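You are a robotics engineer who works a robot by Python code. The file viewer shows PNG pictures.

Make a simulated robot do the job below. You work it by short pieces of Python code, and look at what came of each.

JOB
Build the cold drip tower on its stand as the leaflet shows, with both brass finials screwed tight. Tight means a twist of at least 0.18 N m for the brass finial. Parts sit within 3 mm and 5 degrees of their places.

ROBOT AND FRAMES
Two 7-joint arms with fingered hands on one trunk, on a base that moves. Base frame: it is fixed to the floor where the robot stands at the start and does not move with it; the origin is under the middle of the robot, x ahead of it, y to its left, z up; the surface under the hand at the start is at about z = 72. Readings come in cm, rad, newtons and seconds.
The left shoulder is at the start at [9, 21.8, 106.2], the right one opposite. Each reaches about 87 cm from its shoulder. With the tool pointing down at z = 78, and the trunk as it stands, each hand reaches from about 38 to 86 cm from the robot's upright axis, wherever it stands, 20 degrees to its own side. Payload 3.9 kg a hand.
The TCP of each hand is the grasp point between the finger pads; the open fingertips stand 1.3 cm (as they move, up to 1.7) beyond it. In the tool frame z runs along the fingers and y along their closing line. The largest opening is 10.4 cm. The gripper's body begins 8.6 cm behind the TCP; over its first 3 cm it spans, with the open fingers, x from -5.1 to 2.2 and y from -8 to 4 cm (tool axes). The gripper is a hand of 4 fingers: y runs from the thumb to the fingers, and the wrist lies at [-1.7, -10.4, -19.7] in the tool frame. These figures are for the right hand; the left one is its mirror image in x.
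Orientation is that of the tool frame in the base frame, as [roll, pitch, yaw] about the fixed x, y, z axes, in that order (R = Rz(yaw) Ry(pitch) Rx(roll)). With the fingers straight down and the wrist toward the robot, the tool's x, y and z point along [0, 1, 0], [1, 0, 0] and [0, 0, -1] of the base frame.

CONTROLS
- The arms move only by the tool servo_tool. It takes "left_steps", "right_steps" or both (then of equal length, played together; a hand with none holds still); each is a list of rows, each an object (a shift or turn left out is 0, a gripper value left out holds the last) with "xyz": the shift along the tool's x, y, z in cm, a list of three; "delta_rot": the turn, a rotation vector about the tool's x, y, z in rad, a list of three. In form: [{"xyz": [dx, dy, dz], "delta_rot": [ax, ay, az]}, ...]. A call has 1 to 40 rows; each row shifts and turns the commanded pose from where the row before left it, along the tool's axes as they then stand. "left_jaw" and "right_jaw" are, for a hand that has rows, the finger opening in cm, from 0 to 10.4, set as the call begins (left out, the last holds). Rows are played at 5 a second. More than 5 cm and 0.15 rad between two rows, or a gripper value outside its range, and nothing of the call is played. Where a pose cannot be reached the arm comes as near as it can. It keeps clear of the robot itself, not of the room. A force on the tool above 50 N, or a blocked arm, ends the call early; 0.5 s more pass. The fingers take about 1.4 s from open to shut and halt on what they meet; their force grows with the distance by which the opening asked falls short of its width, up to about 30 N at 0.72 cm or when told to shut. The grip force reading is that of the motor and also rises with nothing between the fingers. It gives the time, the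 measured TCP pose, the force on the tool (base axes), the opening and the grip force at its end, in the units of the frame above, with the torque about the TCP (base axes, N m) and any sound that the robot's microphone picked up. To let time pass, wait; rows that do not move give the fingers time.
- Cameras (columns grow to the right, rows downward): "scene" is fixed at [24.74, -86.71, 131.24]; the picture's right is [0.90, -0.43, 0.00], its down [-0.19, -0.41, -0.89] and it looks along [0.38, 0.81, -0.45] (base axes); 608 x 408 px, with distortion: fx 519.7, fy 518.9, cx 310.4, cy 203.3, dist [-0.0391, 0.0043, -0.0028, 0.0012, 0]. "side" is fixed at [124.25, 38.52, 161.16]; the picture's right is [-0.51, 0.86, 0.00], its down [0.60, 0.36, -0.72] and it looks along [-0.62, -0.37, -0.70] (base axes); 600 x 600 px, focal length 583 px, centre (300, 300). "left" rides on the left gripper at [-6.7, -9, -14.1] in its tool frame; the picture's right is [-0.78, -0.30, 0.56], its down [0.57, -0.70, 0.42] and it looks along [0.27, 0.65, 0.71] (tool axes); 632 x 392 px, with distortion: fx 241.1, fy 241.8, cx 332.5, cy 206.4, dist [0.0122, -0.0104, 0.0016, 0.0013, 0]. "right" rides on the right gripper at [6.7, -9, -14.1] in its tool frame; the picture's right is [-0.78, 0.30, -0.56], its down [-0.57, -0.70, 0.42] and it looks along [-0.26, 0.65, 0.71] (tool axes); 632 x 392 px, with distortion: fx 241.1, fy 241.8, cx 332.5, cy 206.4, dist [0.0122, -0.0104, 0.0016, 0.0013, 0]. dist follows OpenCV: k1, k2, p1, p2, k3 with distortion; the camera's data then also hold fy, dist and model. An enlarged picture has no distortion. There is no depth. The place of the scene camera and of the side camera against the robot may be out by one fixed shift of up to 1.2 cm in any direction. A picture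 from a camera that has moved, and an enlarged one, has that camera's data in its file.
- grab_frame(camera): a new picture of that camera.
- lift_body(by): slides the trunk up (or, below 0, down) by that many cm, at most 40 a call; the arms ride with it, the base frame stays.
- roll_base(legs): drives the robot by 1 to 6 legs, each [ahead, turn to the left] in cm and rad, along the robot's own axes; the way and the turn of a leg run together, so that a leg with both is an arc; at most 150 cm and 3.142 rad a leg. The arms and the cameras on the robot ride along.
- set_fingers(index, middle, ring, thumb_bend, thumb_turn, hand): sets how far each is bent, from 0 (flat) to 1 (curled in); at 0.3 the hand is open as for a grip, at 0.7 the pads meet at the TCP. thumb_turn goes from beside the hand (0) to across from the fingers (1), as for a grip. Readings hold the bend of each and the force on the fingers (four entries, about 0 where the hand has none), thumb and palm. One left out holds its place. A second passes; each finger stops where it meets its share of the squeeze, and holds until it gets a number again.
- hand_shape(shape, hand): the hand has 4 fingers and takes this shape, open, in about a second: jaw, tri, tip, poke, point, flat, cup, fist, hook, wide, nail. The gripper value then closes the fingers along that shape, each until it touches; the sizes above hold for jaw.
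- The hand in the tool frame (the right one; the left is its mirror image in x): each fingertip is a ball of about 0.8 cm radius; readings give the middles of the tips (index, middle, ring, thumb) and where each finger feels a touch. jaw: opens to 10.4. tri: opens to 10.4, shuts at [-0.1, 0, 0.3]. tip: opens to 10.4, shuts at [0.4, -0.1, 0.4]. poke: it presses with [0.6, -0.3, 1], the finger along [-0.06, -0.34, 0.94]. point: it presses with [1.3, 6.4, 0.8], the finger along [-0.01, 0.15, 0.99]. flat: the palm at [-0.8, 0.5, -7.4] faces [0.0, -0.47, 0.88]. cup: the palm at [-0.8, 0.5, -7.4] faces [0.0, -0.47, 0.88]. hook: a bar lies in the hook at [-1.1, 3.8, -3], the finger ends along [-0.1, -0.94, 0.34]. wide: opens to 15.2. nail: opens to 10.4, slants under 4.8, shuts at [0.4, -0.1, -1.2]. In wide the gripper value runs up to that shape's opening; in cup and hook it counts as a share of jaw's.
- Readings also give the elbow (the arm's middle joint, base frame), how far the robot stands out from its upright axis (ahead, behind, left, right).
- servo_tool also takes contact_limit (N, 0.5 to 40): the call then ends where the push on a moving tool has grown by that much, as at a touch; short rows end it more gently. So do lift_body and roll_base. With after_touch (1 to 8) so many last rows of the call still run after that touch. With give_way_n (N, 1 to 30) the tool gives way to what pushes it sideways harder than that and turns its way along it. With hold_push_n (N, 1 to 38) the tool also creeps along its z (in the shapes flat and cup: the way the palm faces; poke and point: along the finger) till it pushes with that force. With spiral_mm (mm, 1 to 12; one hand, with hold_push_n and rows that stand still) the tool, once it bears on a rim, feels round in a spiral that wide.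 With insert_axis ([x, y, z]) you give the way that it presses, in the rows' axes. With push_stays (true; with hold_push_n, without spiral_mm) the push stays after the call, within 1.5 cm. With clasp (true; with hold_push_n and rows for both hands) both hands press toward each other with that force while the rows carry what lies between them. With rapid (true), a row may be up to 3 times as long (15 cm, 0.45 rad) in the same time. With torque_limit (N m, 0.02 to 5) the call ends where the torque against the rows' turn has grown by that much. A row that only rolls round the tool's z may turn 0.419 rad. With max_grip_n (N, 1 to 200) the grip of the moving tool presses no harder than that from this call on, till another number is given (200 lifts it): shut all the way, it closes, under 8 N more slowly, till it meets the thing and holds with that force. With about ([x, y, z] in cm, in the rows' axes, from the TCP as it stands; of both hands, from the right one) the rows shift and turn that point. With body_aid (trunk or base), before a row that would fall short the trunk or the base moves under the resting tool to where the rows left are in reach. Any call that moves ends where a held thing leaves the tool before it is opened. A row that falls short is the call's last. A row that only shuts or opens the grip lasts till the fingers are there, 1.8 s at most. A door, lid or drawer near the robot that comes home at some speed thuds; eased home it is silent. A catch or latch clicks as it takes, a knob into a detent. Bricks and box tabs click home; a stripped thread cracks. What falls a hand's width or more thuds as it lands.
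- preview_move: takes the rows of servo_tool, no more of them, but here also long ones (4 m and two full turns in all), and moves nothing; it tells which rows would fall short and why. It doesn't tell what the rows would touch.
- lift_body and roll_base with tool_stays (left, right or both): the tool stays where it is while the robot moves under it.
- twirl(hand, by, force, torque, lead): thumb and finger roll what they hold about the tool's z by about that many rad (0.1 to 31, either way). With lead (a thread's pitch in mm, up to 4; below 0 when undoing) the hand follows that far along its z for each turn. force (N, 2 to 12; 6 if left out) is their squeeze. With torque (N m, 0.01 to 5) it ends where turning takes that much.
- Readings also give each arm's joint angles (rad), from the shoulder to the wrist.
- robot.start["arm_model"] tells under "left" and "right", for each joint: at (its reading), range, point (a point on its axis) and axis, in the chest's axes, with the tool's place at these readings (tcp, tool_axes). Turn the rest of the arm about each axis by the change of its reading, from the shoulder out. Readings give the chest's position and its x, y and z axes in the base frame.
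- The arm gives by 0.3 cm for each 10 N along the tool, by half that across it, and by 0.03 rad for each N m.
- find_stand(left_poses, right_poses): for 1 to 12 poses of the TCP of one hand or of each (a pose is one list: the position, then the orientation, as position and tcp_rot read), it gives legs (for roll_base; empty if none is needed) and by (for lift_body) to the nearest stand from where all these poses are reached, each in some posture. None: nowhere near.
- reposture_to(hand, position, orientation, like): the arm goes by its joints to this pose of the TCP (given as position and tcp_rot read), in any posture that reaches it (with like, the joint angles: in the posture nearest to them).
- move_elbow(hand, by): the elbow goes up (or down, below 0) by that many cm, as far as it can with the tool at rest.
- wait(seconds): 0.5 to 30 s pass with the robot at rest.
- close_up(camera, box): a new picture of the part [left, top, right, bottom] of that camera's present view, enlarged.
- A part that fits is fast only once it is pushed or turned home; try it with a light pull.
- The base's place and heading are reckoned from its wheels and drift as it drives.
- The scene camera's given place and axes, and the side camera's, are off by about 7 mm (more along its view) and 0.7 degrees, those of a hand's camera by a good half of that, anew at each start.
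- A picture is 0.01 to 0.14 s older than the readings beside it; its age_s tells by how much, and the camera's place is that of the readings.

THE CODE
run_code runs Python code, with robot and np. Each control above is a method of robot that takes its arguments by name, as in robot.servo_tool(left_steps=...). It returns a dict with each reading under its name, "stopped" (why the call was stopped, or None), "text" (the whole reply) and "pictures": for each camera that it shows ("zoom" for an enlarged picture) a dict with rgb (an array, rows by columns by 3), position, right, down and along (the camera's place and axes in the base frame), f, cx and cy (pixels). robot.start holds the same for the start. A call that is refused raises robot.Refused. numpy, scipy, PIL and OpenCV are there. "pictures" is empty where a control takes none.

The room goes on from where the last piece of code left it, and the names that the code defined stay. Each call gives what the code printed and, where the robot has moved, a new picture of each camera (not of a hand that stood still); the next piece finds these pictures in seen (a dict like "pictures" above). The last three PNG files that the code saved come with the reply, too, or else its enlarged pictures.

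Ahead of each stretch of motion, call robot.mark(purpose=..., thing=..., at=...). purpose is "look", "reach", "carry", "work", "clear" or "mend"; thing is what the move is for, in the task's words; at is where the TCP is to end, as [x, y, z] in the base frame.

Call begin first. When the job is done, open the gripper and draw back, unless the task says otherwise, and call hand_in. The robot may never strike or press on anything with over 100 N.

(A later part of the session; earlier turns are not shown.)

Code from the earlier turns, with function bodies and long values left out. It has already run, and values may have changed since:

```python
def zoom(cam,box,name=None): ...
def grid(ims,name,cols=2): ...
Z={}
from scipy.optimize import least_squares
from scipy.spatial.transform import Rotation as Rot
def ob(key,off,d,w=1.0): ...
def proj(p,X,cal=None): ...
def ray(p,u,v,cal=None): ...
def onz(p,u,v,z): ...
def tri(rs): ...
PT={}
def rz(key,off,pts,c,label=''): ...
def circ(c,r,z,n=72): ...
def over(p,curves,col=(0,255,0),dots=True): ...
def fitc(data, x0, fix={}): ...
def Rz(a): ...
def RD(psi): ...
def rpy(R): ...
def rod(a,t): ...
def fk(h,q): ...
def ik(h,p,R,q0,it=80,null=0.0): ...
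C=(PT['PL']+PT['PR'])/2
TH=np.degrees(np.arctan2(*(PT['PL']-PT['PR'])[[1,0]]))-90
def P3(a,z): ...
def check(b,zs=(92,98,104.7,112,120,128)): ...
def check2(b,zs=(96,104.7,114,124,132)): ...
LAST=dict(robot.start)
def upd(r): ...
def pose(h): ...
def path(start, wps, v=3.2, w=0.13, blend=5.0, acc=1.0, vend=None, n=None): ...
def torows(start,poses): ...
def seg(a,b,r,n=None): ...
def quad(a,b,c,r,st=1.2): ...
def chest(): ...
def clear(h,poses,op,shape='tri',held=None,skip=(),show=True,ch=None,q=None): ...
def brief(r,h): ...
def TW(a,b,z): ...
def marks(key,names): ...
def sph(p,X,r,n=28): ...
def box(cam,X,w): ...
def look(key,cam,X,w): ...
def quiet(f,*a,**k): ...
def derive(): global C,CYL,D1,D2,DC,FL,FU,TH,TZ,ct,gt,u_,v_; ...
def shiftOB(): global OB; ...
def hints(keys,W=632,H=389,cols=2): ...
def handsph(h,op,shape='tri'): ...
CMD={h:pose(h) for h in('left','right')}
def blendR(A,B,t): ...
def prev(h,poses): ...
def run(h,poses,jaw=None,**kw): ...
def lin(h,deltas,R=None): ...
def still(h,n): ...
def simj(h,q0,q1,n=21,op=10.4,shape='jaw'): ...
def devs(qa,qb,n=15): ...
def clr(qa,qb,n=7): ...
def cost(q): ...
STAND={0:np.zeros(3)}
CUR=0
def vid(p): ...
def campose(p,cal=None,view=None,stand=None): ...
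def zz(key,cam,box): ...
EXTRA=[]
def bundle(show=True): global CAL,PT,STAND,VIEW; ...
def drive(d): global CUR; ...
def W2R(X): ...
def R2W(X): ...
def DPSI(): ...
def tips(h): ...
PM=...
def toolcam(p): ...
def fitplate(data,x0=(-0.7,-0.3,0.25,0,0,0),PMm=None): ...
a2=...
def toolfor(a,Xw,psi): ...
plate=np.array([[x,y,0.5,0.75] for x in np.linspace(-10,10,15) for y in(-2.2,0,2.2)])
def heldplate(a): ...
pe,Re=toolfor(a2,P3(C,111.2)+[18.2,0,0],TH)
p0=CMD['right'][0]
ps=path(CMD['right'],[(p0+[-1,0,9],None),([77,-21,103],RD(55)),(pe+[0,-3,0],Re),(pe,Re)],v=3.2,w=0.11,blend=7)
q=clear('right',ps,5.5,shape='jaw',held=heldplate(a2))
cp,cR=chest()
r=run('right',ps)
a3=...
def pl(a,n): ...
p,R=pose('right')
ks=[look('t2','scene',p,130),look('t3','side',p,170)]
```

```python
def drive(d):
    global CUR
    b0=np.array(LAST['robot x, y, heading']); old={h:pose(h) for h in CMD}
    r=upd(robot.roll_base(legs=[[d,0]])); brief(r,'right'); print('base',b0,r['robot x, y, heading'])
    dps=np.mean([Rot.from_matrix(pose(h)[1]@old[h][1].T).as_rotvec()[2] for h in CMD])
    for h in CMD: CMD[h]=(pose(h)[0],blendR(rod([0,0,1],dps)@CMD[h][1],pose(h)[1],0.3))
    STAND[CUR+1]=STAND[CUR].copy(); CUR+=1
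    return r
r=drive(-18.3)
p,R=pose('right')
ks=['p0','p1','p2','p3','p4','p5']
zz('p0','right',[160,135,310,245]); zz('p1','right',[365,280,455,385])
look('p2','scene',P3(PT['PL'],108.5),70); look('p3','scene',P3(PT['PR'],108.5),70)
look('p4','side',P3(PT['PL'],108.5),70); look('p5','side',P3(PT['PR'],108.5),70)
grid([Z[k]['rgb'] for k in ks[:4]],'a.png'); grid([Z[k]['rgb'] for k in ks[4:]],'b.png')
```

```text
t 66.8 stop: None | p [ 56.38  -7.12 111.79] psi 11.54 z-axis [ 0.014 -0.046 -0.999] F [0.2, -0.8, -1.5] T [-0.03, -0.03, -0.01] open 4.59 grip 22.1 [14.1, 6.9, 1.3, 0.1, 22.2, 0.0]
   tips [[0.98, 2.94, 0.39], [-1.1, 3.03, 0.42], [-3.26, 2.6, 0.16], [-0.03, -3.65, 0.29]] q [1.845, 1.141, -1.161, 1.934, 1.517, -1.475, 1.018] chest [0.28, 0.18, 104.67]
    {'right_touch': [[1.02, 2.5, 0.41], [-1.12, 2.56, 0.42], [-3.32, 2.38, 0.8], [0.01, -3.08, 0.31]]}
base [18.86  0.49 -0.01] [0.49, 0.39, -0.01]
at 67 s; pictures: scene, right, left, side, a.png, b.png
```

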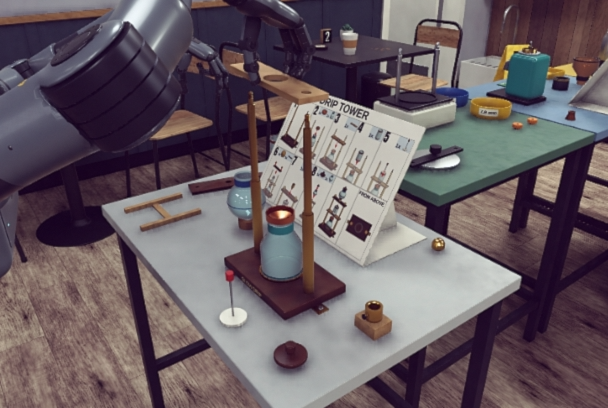

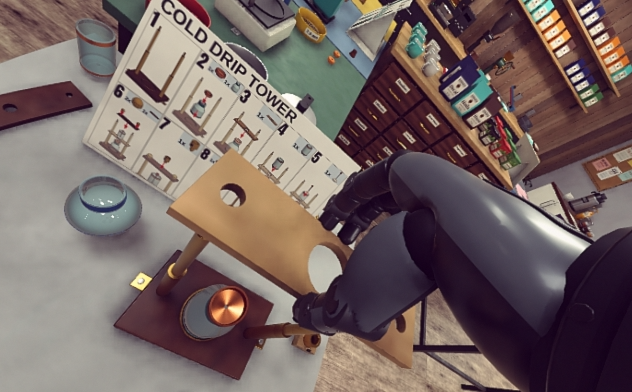

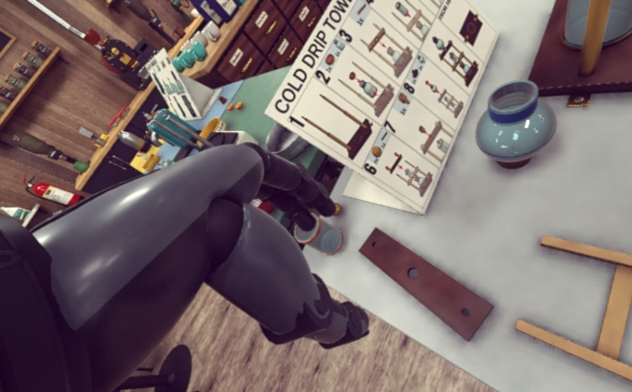

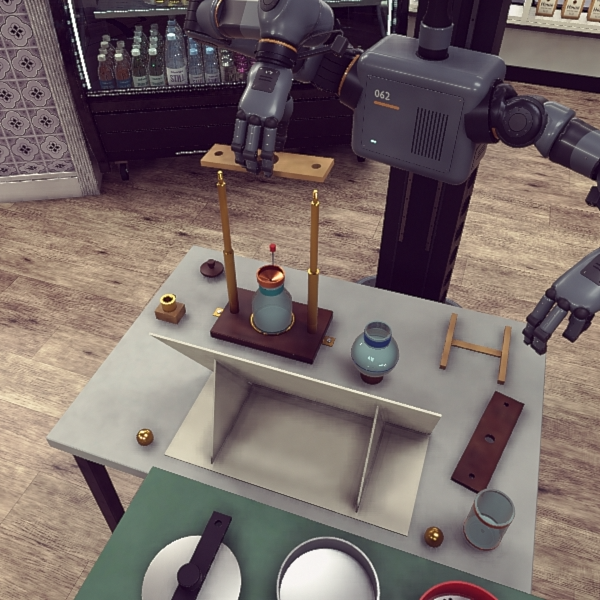

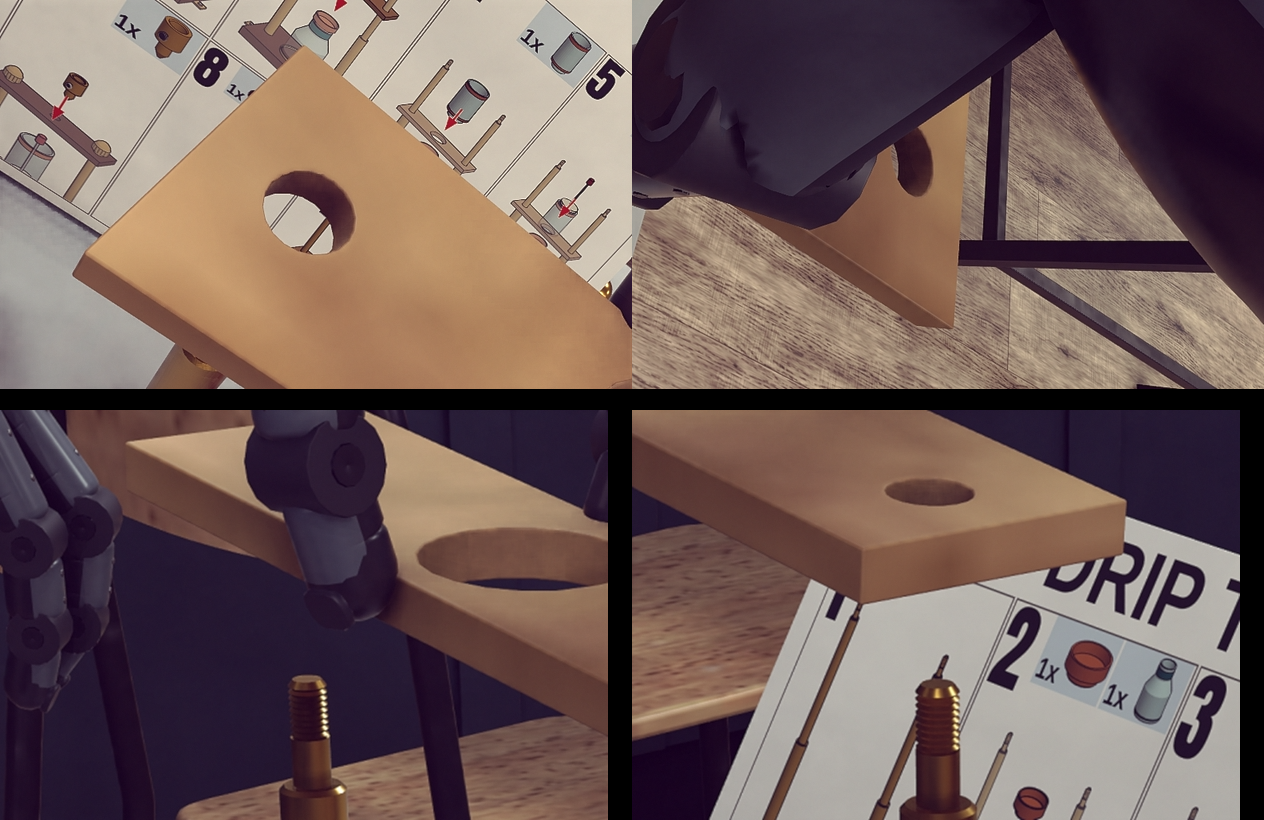

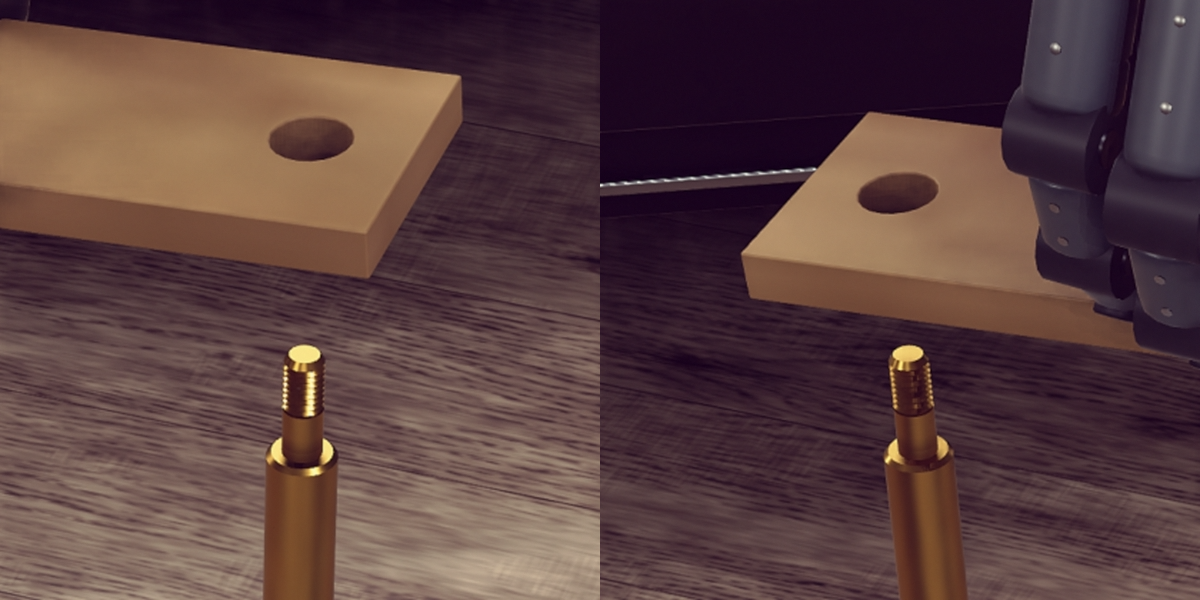

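```python
def fitworld(data,X0,R0_,PMm=None):
    PMm=PMm or PM
    def res(x):
        Rp=Rot.from_rotvec(x[3:]).as_matrix()@R0_; r=[]
        for k,off,d in data:
            for n,(u,v) in d.items(): r+=list(proj(Z[k],Rp@PMm[n]+x[:3])[0]-[u-off[0]+.5,v-off[1]+.5])
        return r
    s=least_squares(res,np.r_[X0,0,0,0]); print('centre',s.x[:3],'rot from goal deg',np.degrees(s.x[3:]),'rms',np.sqrt(np.mean(s.fun**2)).round(2))
    return s.x[:3],Rot.from_rotvec(s.x[3:]).as_matrix()@R0_
def tri2(*obs): return tri([ray(Z[k],u+.5,v+.5) for k,u,v in obs])
PLf=tri2(('p2',307,270),('p4',304,353)); PRf=tri2(('p3',306,273),('p5',308,353)); print(PLf,PRf,np.linalg.norm(PLf-PRf))
Cf=(PLf+PRf)/2; THf=np.degrees(np.arctan2(*(PLf-PRf)[[1,0]]))-90; print(Cf,THf)
Xp,Rp=fitworld([('p2',(0,410),dict(nr=(127,442))),('p3',(632,410),dict(H2=(929,492),fr=(863,550),frb=(862,604),fl=(1125,501),flb=(1124,554))),
 ('p4',(0,0),dict(H1=(311,139),nr=(461,75),nl=(366,234),nlb=(368,278))),('p5',(600,0),dict(H2=(897,192),fr=(869,112),fl=(742,255),flb=(750,297)))],P3(C,111),RD(THf))
print('holes',Xp+Rp@PM['H1'],Xp+Rp@PM['H2'],tri2(('p3',297,82),('p5',297,192)))
a4=fitplate([('p0',(0,0),dict(H1=(309,212),nl=(305,46),nr=(86,251),nrb=(73,274))),('p1',(632,0),dict(fr=(953,328),H2=(911,162),frb=(917,326)))],x0=a2)
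p,R=pose('right'); print('in tool from fixed cams',R.T@(W2R(Xp)-p),np.degrees(Rot.from_matrix(R.T@Rp).as_rotvec()))
ks=['r3_0','r3_1']; zz('r3_0','right',[105,255,185,345]); zz('r3_1','right',[225,310,335,385]); grid([Z[k]['rgb'] for k in ks],'a.png'); hints(ks)
```

```text
[ 54.547   0.451 107.3  ] [ 57.923 -16.202 107.338] 16.991151907232492
[ 56.235  -7.875 107.319] 11.459862102210039
centre [ 56.187  -7.841 111.378] rot from goal deg [ 3.795  1.321 -0.691] rms 1.48
holes [ 54.605   0.489 111.968] [ 57.768 -16.172 110.788] [ 57.744 -16.224 110.786]
centre [-0.753 -0.316  0.474] rot deg [1.029 6.402 1.027] rms 1.28
in tool from fixed cams [-0.753 -0.32   0.447] [0.819 6.731 0.762]
r3_0 {'Bnl': [182, 308], 'SL': [300, 114]}
r3_1 {'Bnr': [734, 363], 'SR': [849, 166], 'vt': [1133, 156]}
at 67 s; pictures: a.png
```

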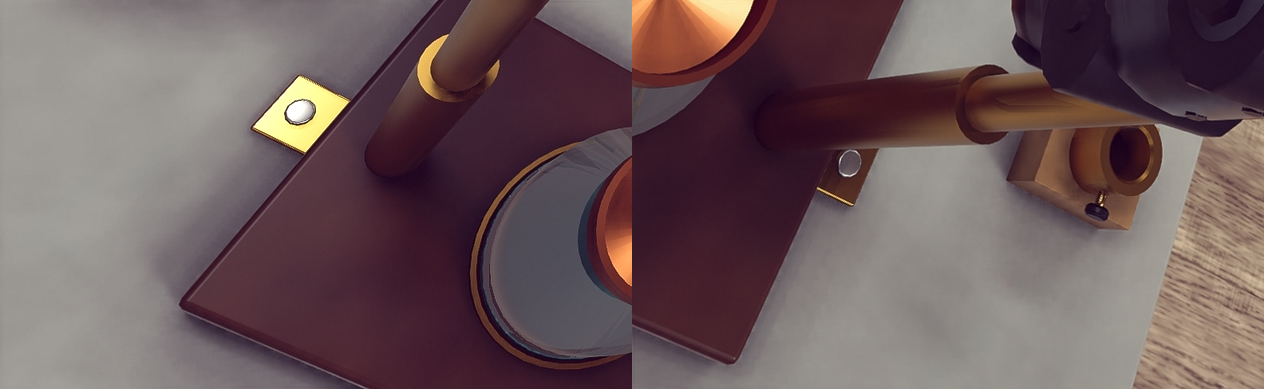

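```python
def corrected(h,Xnow,Rnow,Xgoal,Rgoal):
    # the commanded pose that takes the held thing from its measured pose to the goal
    p,R=CMD[h]; pm,Rm=pose(h); dR=Rgoal@Rnow.T
    arm=W2R(Xnow)-pm
    return p+(W2R(Xgoal)-W2R(Xnow))+arm-dR@arm, dR@R
Rp2=blendR(Rp,pose('right')[1]@Rot.from_rotvec(a4[3:]).as_matrix(),0.15)
pa,Ra=corrected('right',Xp,Rp2,P3(Cf,109.6),RD(THf))
ps=path(CMD['right'],[(pa,Ra),(pa-[0,0,2.7],Ra)],v=1.0,w=0.04,blend=0.8,acc=0.5)
prev('right',ps)
r=run('right',ps,contact_limit=3)
def platepics(z):
    look('p2','scene',P3(PT['PL'],z),60); look('p3','scene',P3(PT['PR'],z),60)
    look('p4','side',P3(PT['PL'],z),60); look('p5','side',P3(PT['PR'],z),60)
platepics(106.5)
zz('p0','right',[160,135,310,245]); zz('p1','right',[365,280,455,385])
grid([Z[k]['rgb'] for k in ('p0','p1','p2','p3')],'a.png'); grid([Z[k]['rgb'] for k in('p4','p5')],'b.png')
```

```text
preview: every row is in reach
t 69.2 stop: None | p [ 56.56  -7.09 107.12] psi 12.30 z-axis [ 0.037 -0.111 -0.993] F [-0.2, 0.8, -0.9] T [-0.01, 0.0, 0.0] open 4.51 grip 22.0 [12.8, 7.5, 1.6, 0.1, 22.2, 0.0]
   tips [[0.98, 2.94, 0.39], [-1.13, 2.97, 0.31], [-3.22, 2.53, 0.03], [0.04, -3.61, 0.28]] q [1.785, 1.143, -1.21, 2.026, 1.405, -1.445, 1.049] chest [0.29, 0.09, 104.75]
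    {'right_touch': [[1.02, 2.48, 0.34], [-1.08, 2.51, 0.51], [-3.54, 2.37, 0.88], [0.1, -3.04, 0.34]], "right joints allow a turn about the tool's z of": [2.094, -2.269]}
at 69 s; pictures: scene, right, side, a.png, b.png
```

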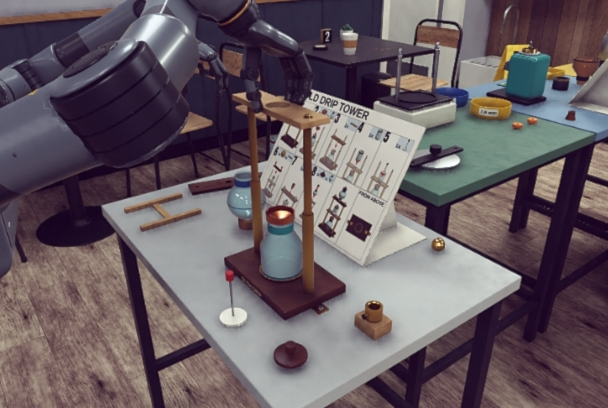

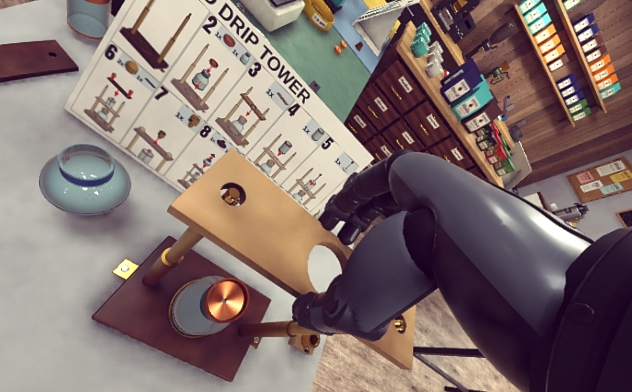

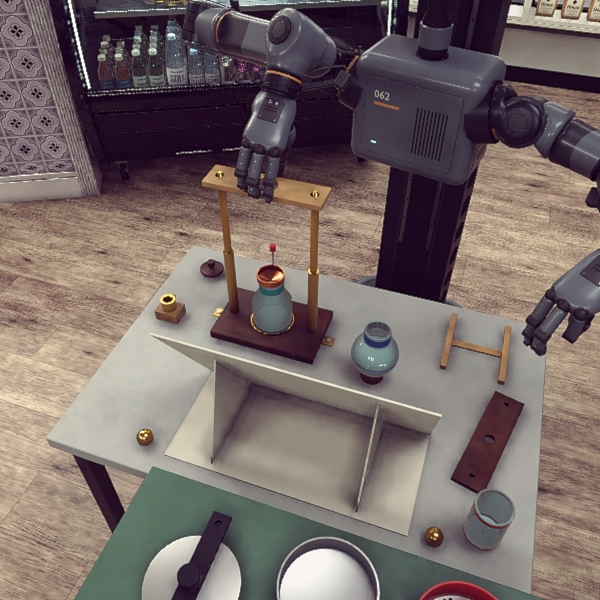

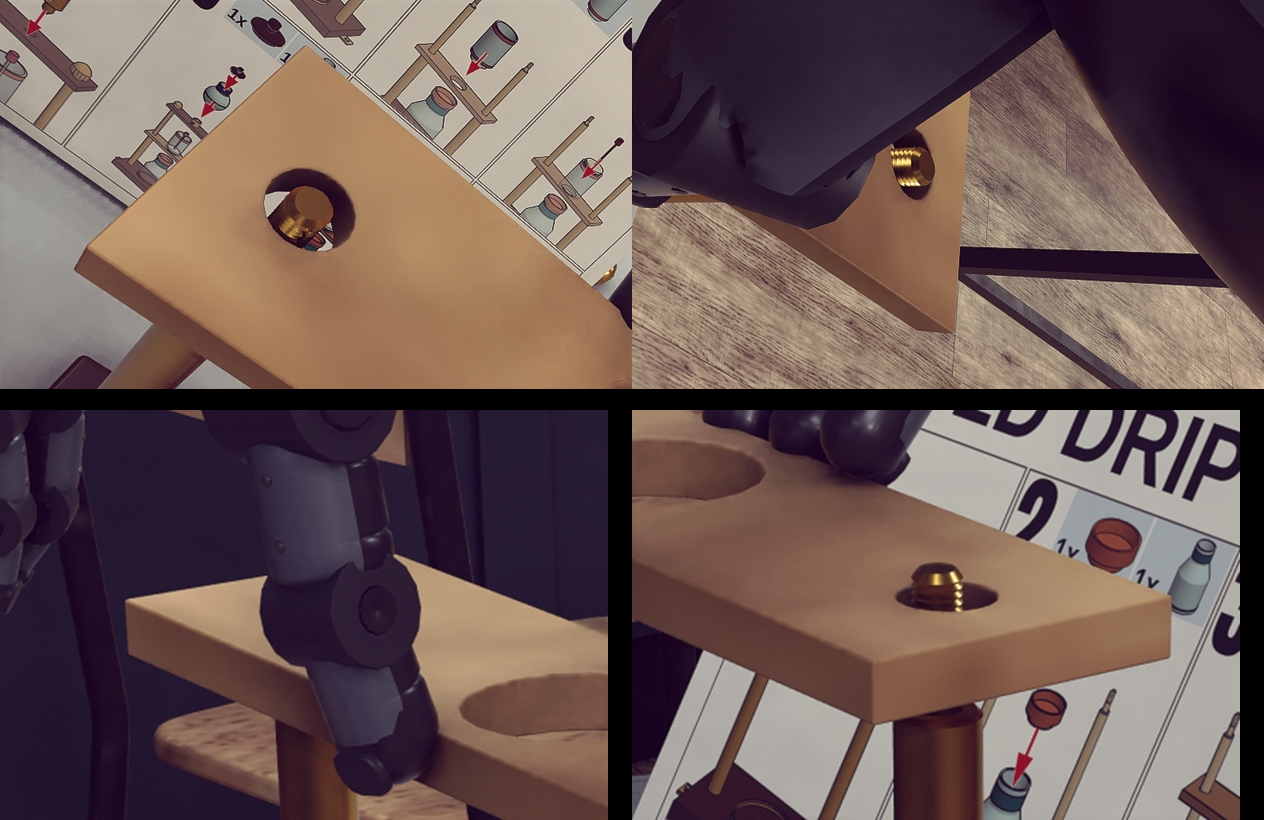

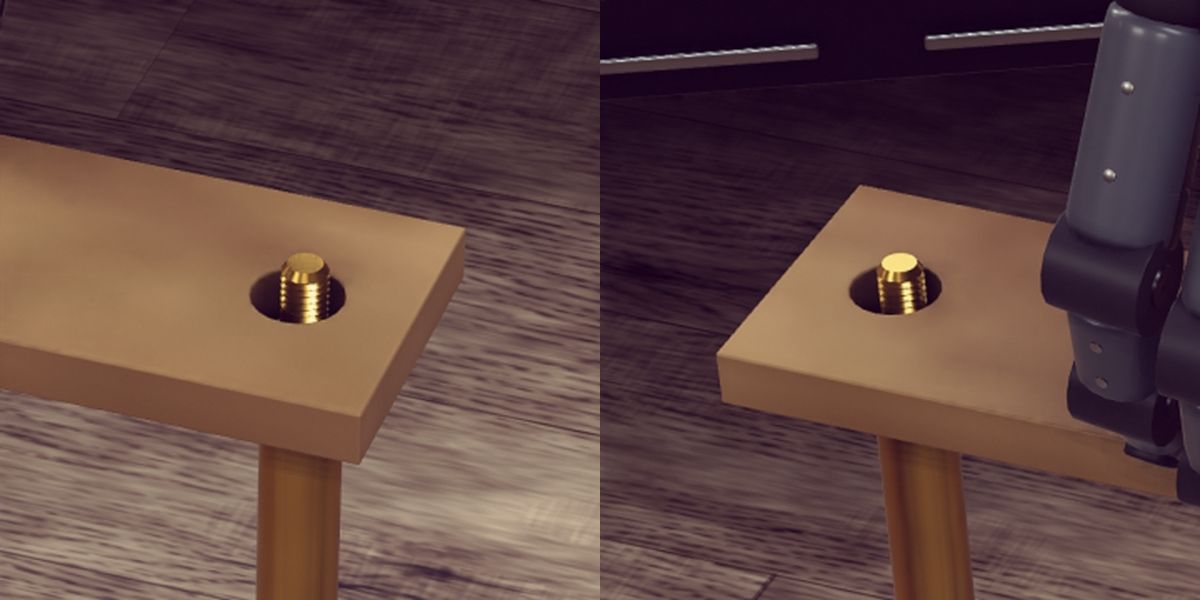

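```python
Xp,Rp=fitworld([('p2',(0,410),dict(nr=(126,600),nrb=(129,653))),('p3',(632,410),dict(H2=(947,596),fr=(873,661),frb=(873,723),fl=(1170,597),flb=(1170,657))),
 ('p4',(0,0),dict(H1=(298,296),nr=(465,228),nl=(360,417),nlb=(360,463))),('p5',(600,0),dict(H2=(895,289),fr=(861,186),fl=(717,355),flb=(723,401)))],P3(C,107),RD(THf))
print('holes',Xp+Rp@PM['H1'],Xp+Rp@PM['H2'],tri2(('p3',315,186),('p5',295,289)))
print('posts',PLf,PRf,tri2(('p3',305,157),('p5',299,261)))
a5=fitplate([('p0',(0,0),dict(H1=(310,210),nl=(306,45),nr=(87,247),nrb=(74,270))),('p1',(632,0),dict(fr=(955,333),H2=(913,164),frb=(919,330)))],x0=a2)
# post tips in the hand camera, in the shelf's frame
for k,uv,n in(('p0',(314,205),'H1'),('p1',(926-632,164),'H2')):
    p=Z[k]; o,R=toolcam(p); d=R@[(uv[0]+.5-p['cx'])/p['f'],(uv[1]+.5-p['cy'])/p['f'],1]; Rq=Rot.from_rotvec(a5[3:]).as_matrix(); o=Rq.T@(o-a5[:3]); d=Rq.T@d
    hz=(Xp+Rp@PM[n])[2]-107.32; print(n,o+d*(hz-o[2])/d[2]-PM[n])
```

```text
centre [ 56.425  -7.863 106.855] rot from goal deg [-0.376  0.685 -0.395] rms 1.64
holes [ 54.794   0.479 106.82 ] [ 58.057 -16.205 106.89 ] [ 58.066 -16.231 106.882]
posts [ 54.547   0.451 107.3  ] [ 57.923 -16.202 107.338] [ 57.911 -16.209 107.352]
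centre [-0.74  -0.326  0.442] rot deg [1.177 6.122 1.423] rms 1.04
H1 [ 0.027 -0.193 -0.5  ]
H2 [ 0.125 -0.128 -0.43 ]
at 69 s; pictures: none, as the robot has not moved
```

```python
pa,Ra=corrected('right',Xp,Rp,P3(Cf,Xp[2])+[0,0.02,0],blendR(Rp,RD(THf),0.8))
ps=[(pa,Ra),(pa-[0,0,.1],Ra)]+[(pa-[0,0,.1+.2*k],Ra) for k in range(1,9)]+[(pa-[0,0,1.7+.4*k],Ra) for k in range(1,5)]
r=run('right',ps,contact_limit=2.5)
platepics(104)
zz('p0','right',[160,135,310,245]); zz('p1','right',[365,280,455,385])
grid([Z[k]['rgb'] for k in ('p0','p1','p2','p3')],'a.png'); grid([Z[k]['rgb'] for k in('p4','p5')],'b.png')
```

```text
t 72.5 stop: None | p [ 56.29  -7.16 103.75] psi 12.46 z-axis [ 0.052 -0.107 -0.993] F [0.5, 1.3, -0.6] T [0.02, 0.02, -0.02] open 4.52 grip 22.4 [13.4, 7.5, 1.3, 0.0, 22.2, 0.0]
   tips [[0.98, 2.94, 0.39], [-1.04, 2.88, 0.27], [-3.22, 2.66, -0.01], [0.03, -3.72, 0.31]] q [1.724, 1.164, -1.236, 2.101, 1.325, -1.4, 1.107] chest [0.3, 0.08, 104.75]
    {'right_touch': [[1.02, 2.46, 0.39], [-1.06, 2.51, 0.58], [-3.52, 2.42, 0.9], [0.04, -3.12, 0.36]], "right joints allow a turn about the tool's z of": [2.443, -2.443]}
at 73 s; pictures: scene, right, side, a.png, b.png
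```

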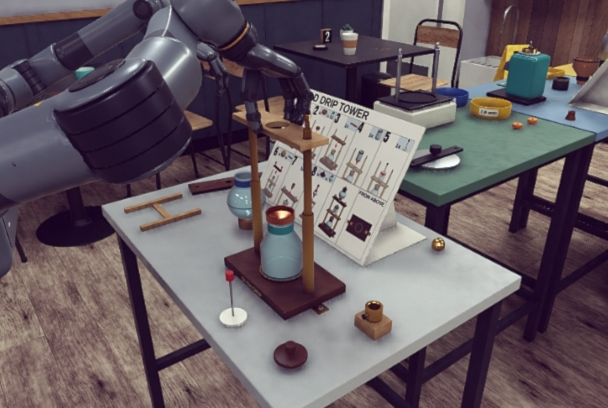

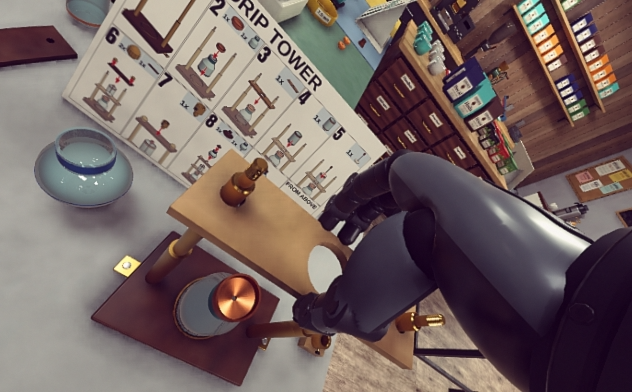

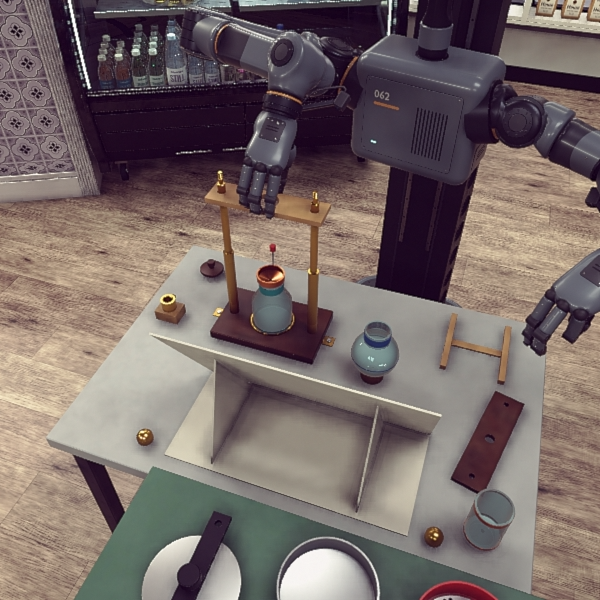

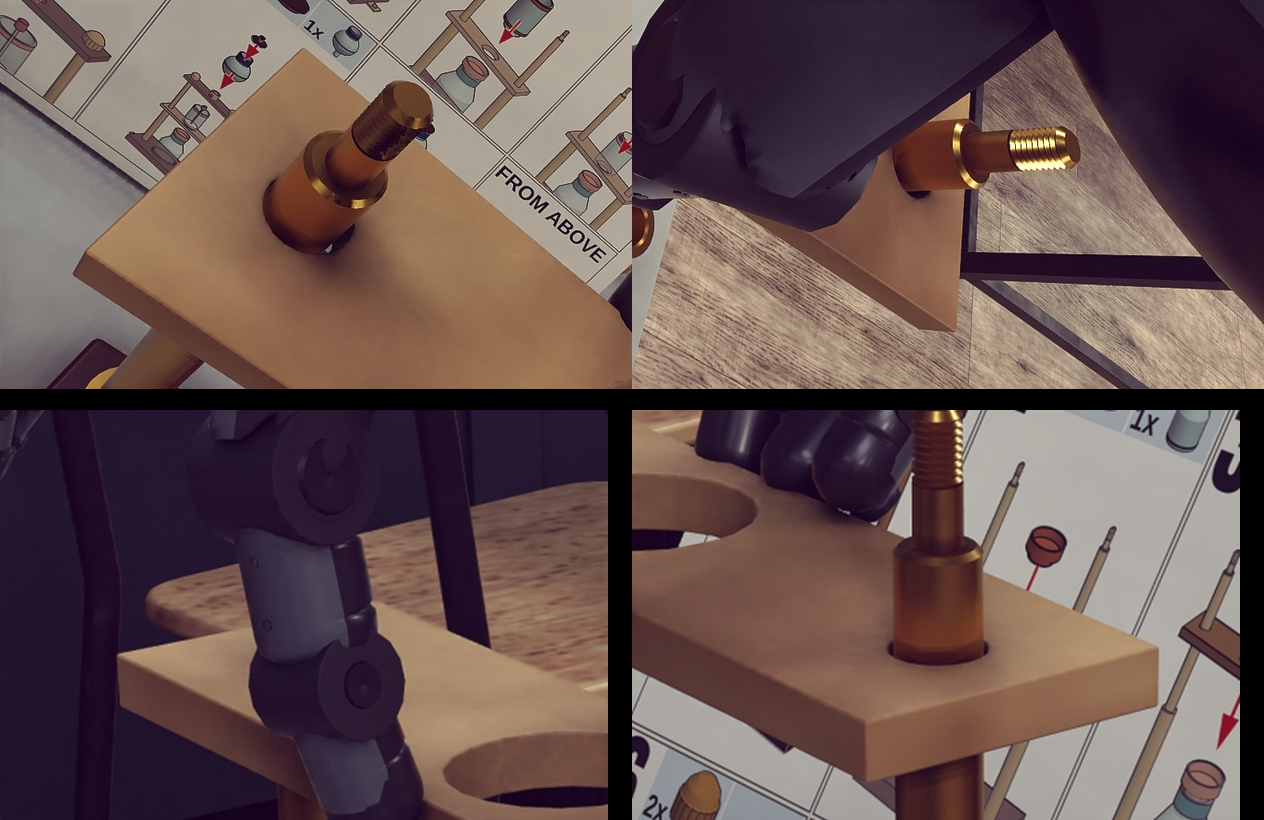

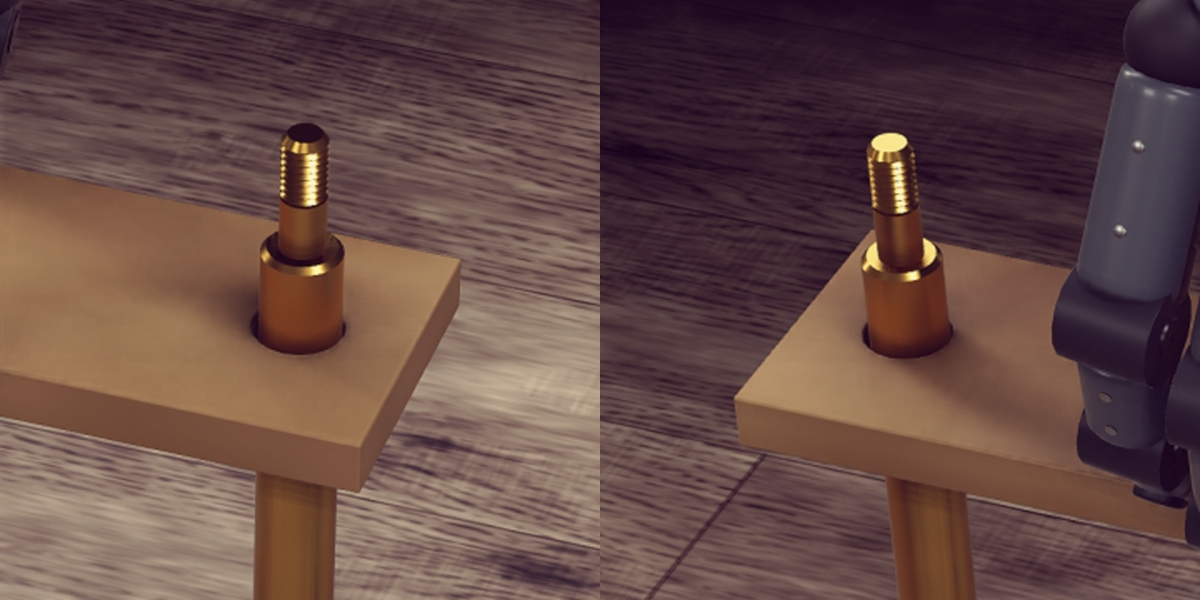

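```python
ps=lin('right',[[0.02,0.05,-0.3]]+[[0,0,-0.5]]*23+[[0,0,-0.2]]*8)
clear('right',ps[::4],5.5,shape='jaw'); prev('right',ps)
r=run('right',ps,contact_limit=3.5); print(r['right_elbow'])
platepics(90.5)
zz('p0','right',[160,135,310,245]); zz('p1','right',[365,280,455,385])
grid([Z[k]['rgb'] for k in ('p0','p1','p2','p3')],'a.png'); grid([Z[k]['rgb'] for k in('p4','p5')],'b.png')
```

```text
8 rows; near: {('hand', 'PL'): (3.4, 5), ('hand', 'carafe'): (2.4, 7)} | joint margin 0.31 err 0.00 arm low 100 q [ 1.542  1.141 -1.42   2.2    1.008 -1.249  1.27 ]
preview: every row is in reach
t 73.6 stop: stopped in row 3 (right hand): the force on the tool changed by as much as was asked; the commanded pose now lies on the row's line, as far along as the tool got | p [ 56.33  -7.12 103.52] psi 12.22 z-axis [ 0.05  -0.108 -0.993] F [-1.3, -1.0, -1.9] T [0.01, 0.0, -0.07] open 4.41 grip 21.4 [14.4, 6.1, 0.1, 0.1, 21.0, 0.0]
   tips [[0.99, 2.99, 0.39], [-1.05, 2.66, 0.32], [-3.13, 2.09, -0.11], [0.03, -3.62, 0.3]] q [1.721, 1.161, -1.237, 2.101, 1.321, -1.401, 1.11] chest [0.28, 0.07, 104.75]
    {'right_touch': [[1.07, 2.56, 0.53], [-1.19, 2.53, 1.09], None, [-0.02, -2.99, 0.32]], "right joints allow a turn about the tool's z of": [2.443, -2.443], 'stopped in row 3 (right hand)': "the force on the tool changed by as much as was asked; the commanded pose now lies on the row's line, as far along as the tool got"}
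[29.65, -39.52, 116.95]
at 74 s; pictures: scene, side, a.png, b.png
```

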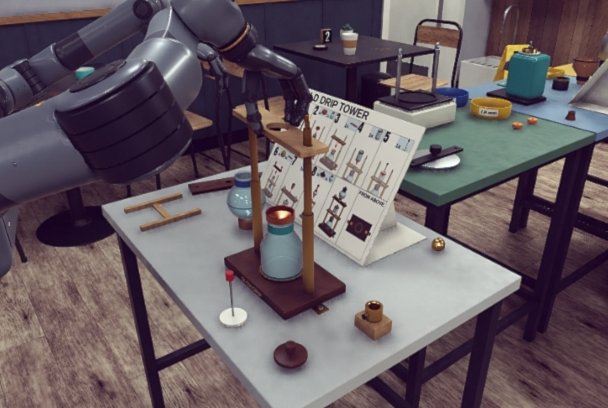

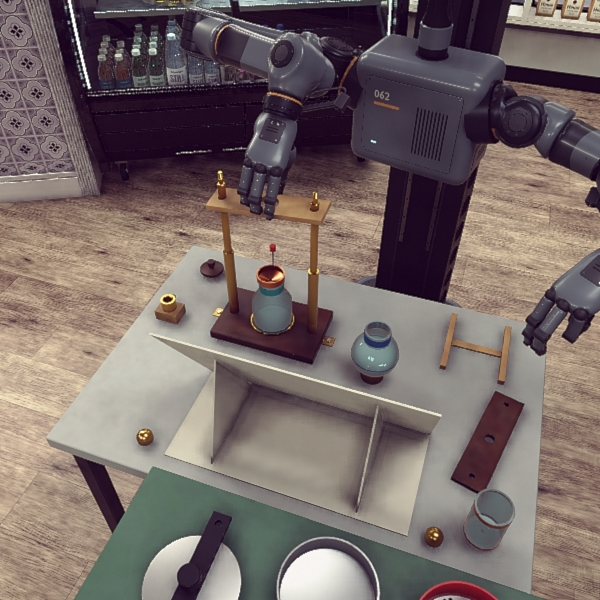

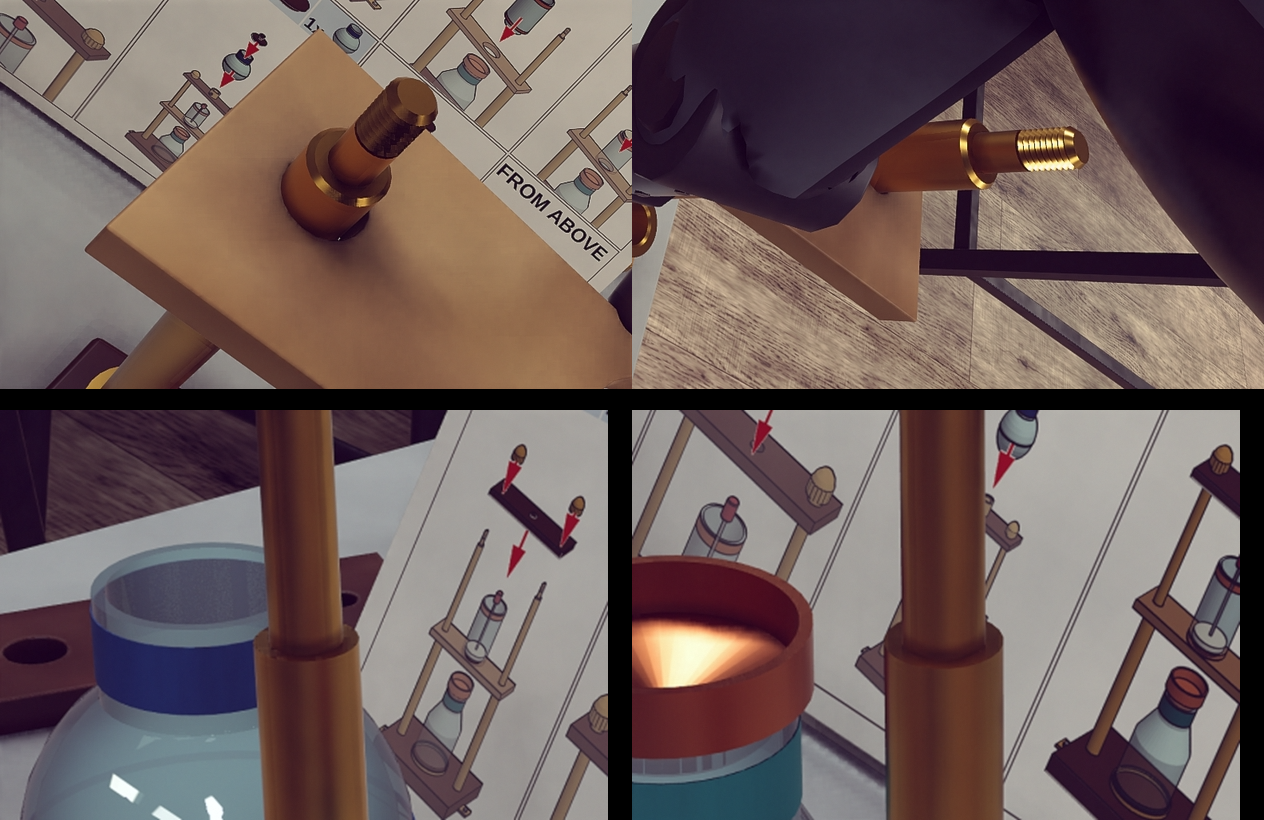

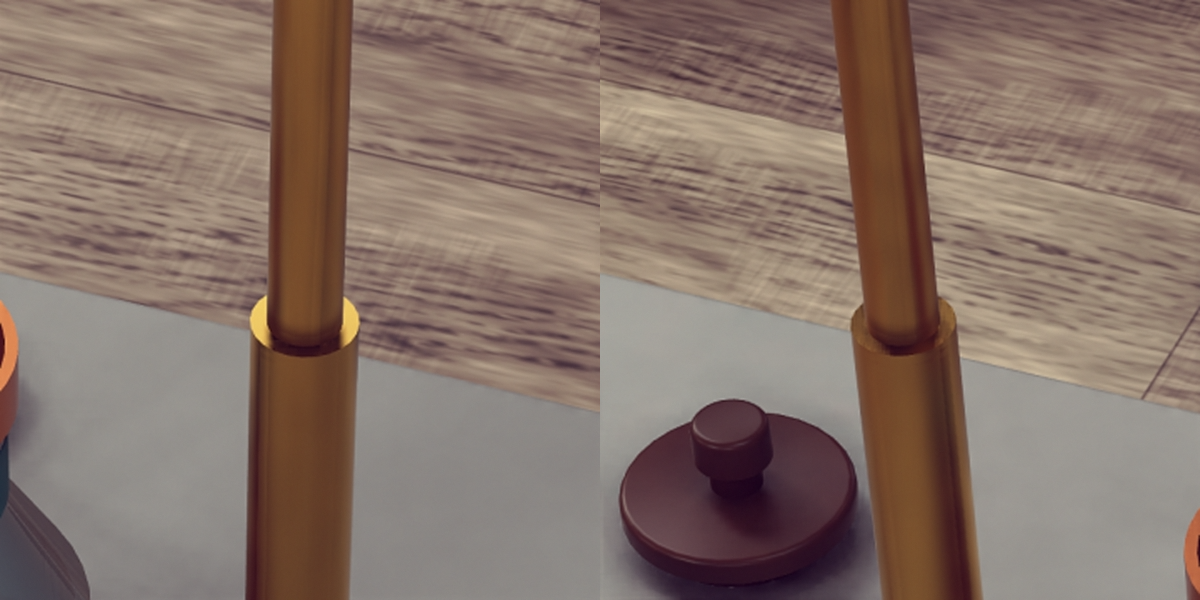

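```python
platepics(103); look('p6','side',P3(C,103),70); look('p7','scene',P3(C,103.5),60)
zz('p8','right',[280,190,390,345])
grid([Z[k]['rgb'] for k in ('p2','p3','p7','p8')],'a.png'); grid([Z[k]['rgb'] for k in('p4','p5','p6')],'b.png')
a6=fitplate([('p0',(0,0),dict(H1=(325,199),nl=(321,29),nr=(98,231),nrb=(85,253))),('p1',(632,0),dict(fr=(917,321),frb=(882,319)))],x0=a2)
Rq=Rot.from_rotvec(a6[3:]).as_matrix()
print([(Rq.T@(np.array(t)-a6[:3])).round(2).tolist() for t in LAST['right_fingertips']],LAST['right_bend'])
print('plate tilt in world',np.degrees(Rot.from_matrix(RD(THf).T@pose('right')[1]@Rq).as_rotvec()))
```

```text
centre [-0.726 -0.195  0.673] rot deg [-0.107  9.815  1.52 ] rms 1.32
[[1.82, 3.14, 0.03], [-0.18, 2.86, -0.39], [-2.17, 2.35, -1.17], [0.72, -3.44, -0.25]] [0.52, 0.55, 0.61, 0.55, 1.0]
plate tilt in world [-1.686  3.197  0.707]
at 74 s; pictures: a.png, b.png
```

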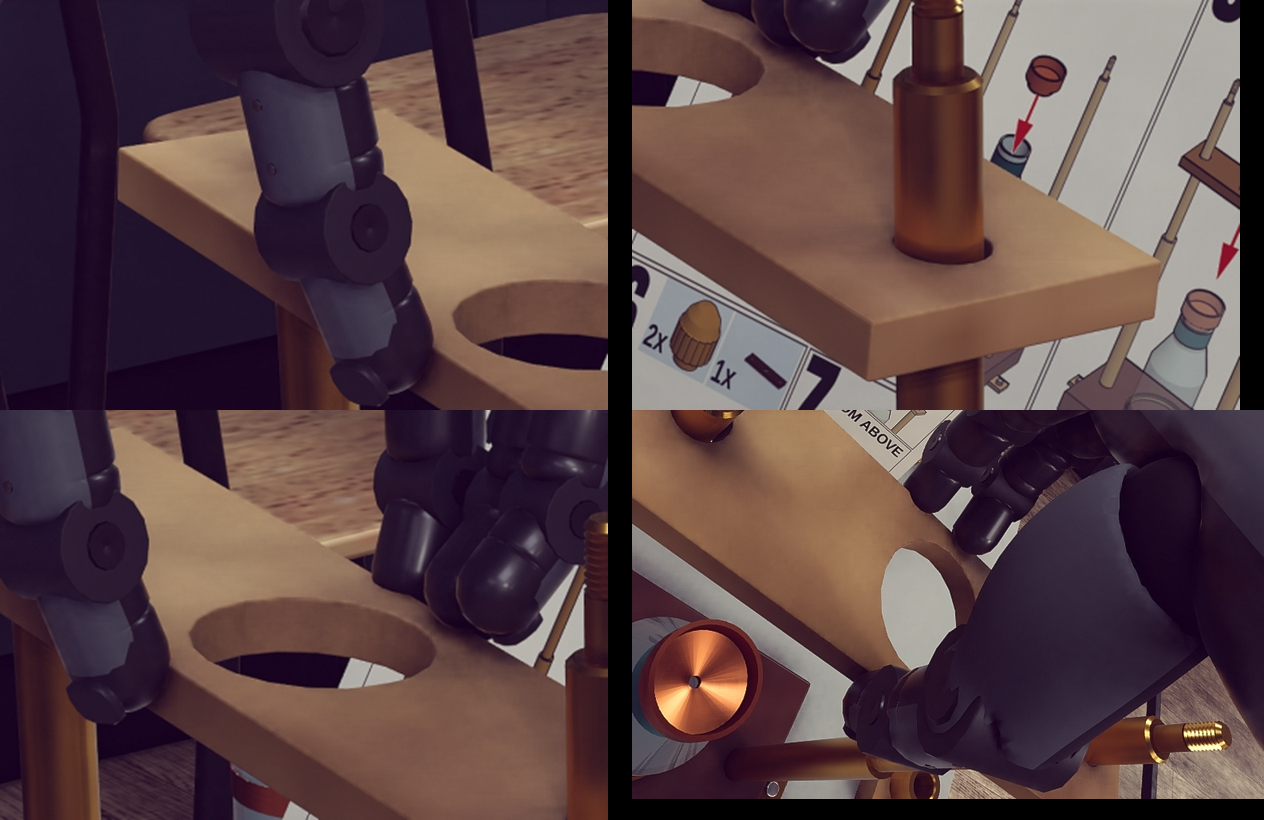

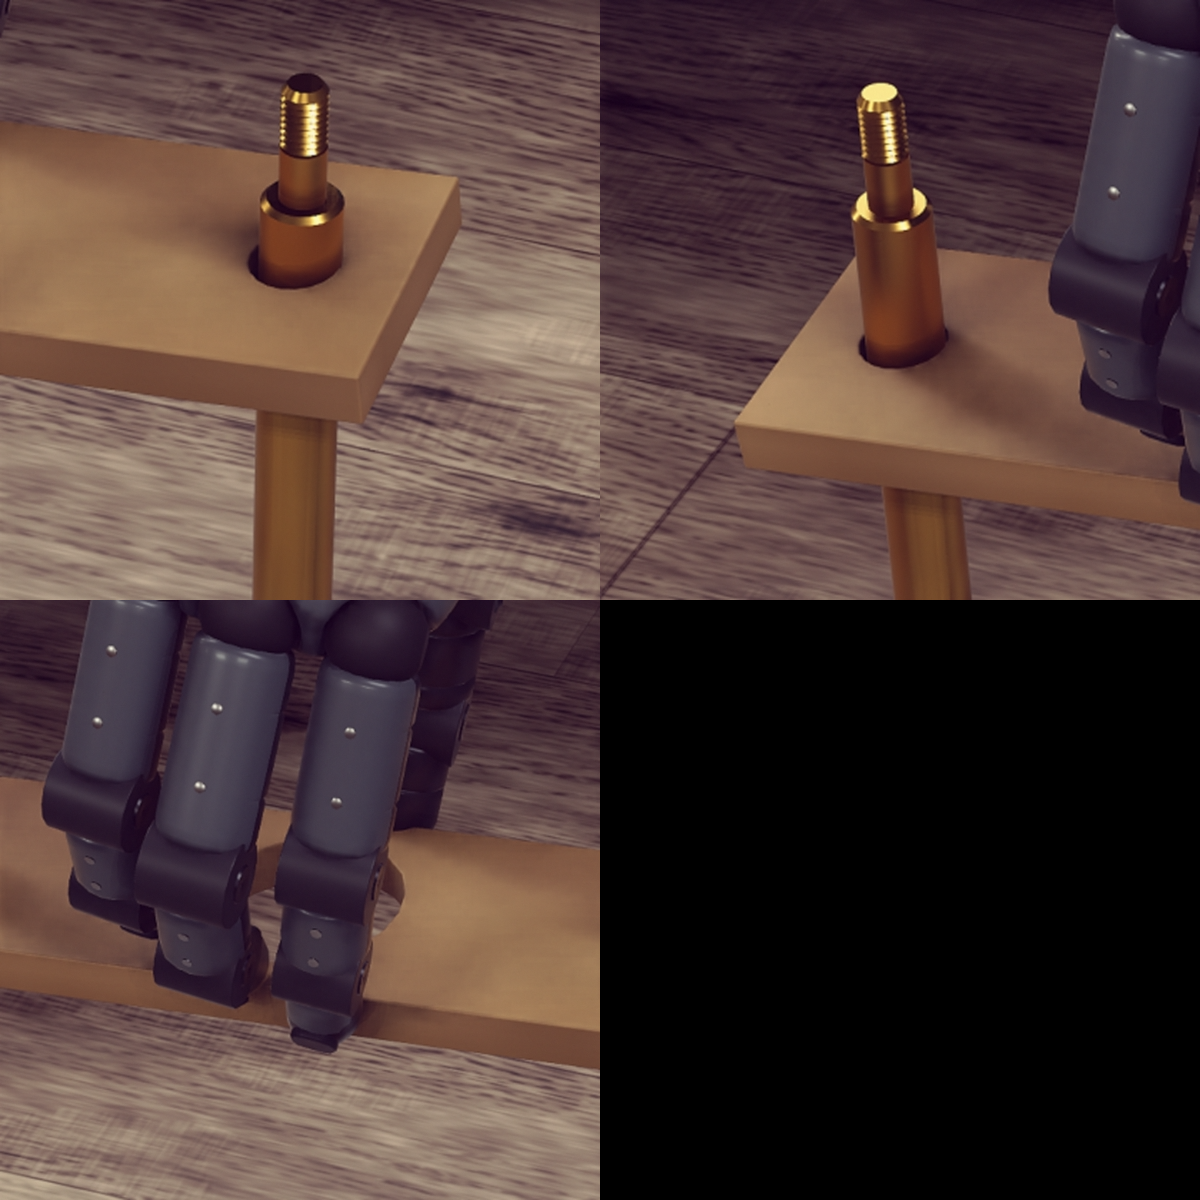

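```python
p,R=CMD['right']
ps=lin('right',[[0,0.03,-0.3]]+[[0,0,-0.5]]*22+[[0,0,-0.2]]*8)
r=run('right',ps,contact_limit=9); print(r['right_elbow'])
platepics(90.5)
zz('p0','right',[160,135,310,245]); zz('p1','right',[365,280,455,385])
grid([Z[k]['rgb'] for k in ('p0','p1','p2','p3')],'a.png'); grid([Z[k]['rgb'] for k in('p4','p5')],'b.png')
```

```text
t 74.8 stop: stopped in row 4 (right hand): the force on the tool changed by as much as was asked; the commanded pose now lies on the row's line, as far along as the tool got | p [ 56.33  -7.11 103.5 ] psi 12.26 z-axis [ 0.055 -0.108 -0.993] F [-1.8, -2.0, -0.4] T [-0.02, 0.06, -0.18] open 4.42 grip 22.3 [13.7, 6.3, 0.0, 0.0, 21.0, 0.1]
   tips [[0.99, 2.99, 0.39], [-1.05, 2.66, 0.32], [-3.13, 2.09, -0.11], [0.03, -3.62, 0.3]] q [1.714, 1.162, -1.234, 2.105, 1.311, -1.4, 1.114] chest [0.26, 0.08, 104.75]
    {'right_touch': [[1.06, 2.6, 0.49], [-1.12, 2.54, 1.13], None, [0.04, -3.03, 0.27]], "right joints allow a turn about the tool's z of": [2.443, -2.443], 'stopped in row 4 (right hand)': "the force on the tool changed by as much as was asked; the commanded pose now lies on the row's line, as far along as the tool got"}
[29.64, -39.99, 116.63]
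at 75 s; pictures: scene, side, a.png, b.png
```

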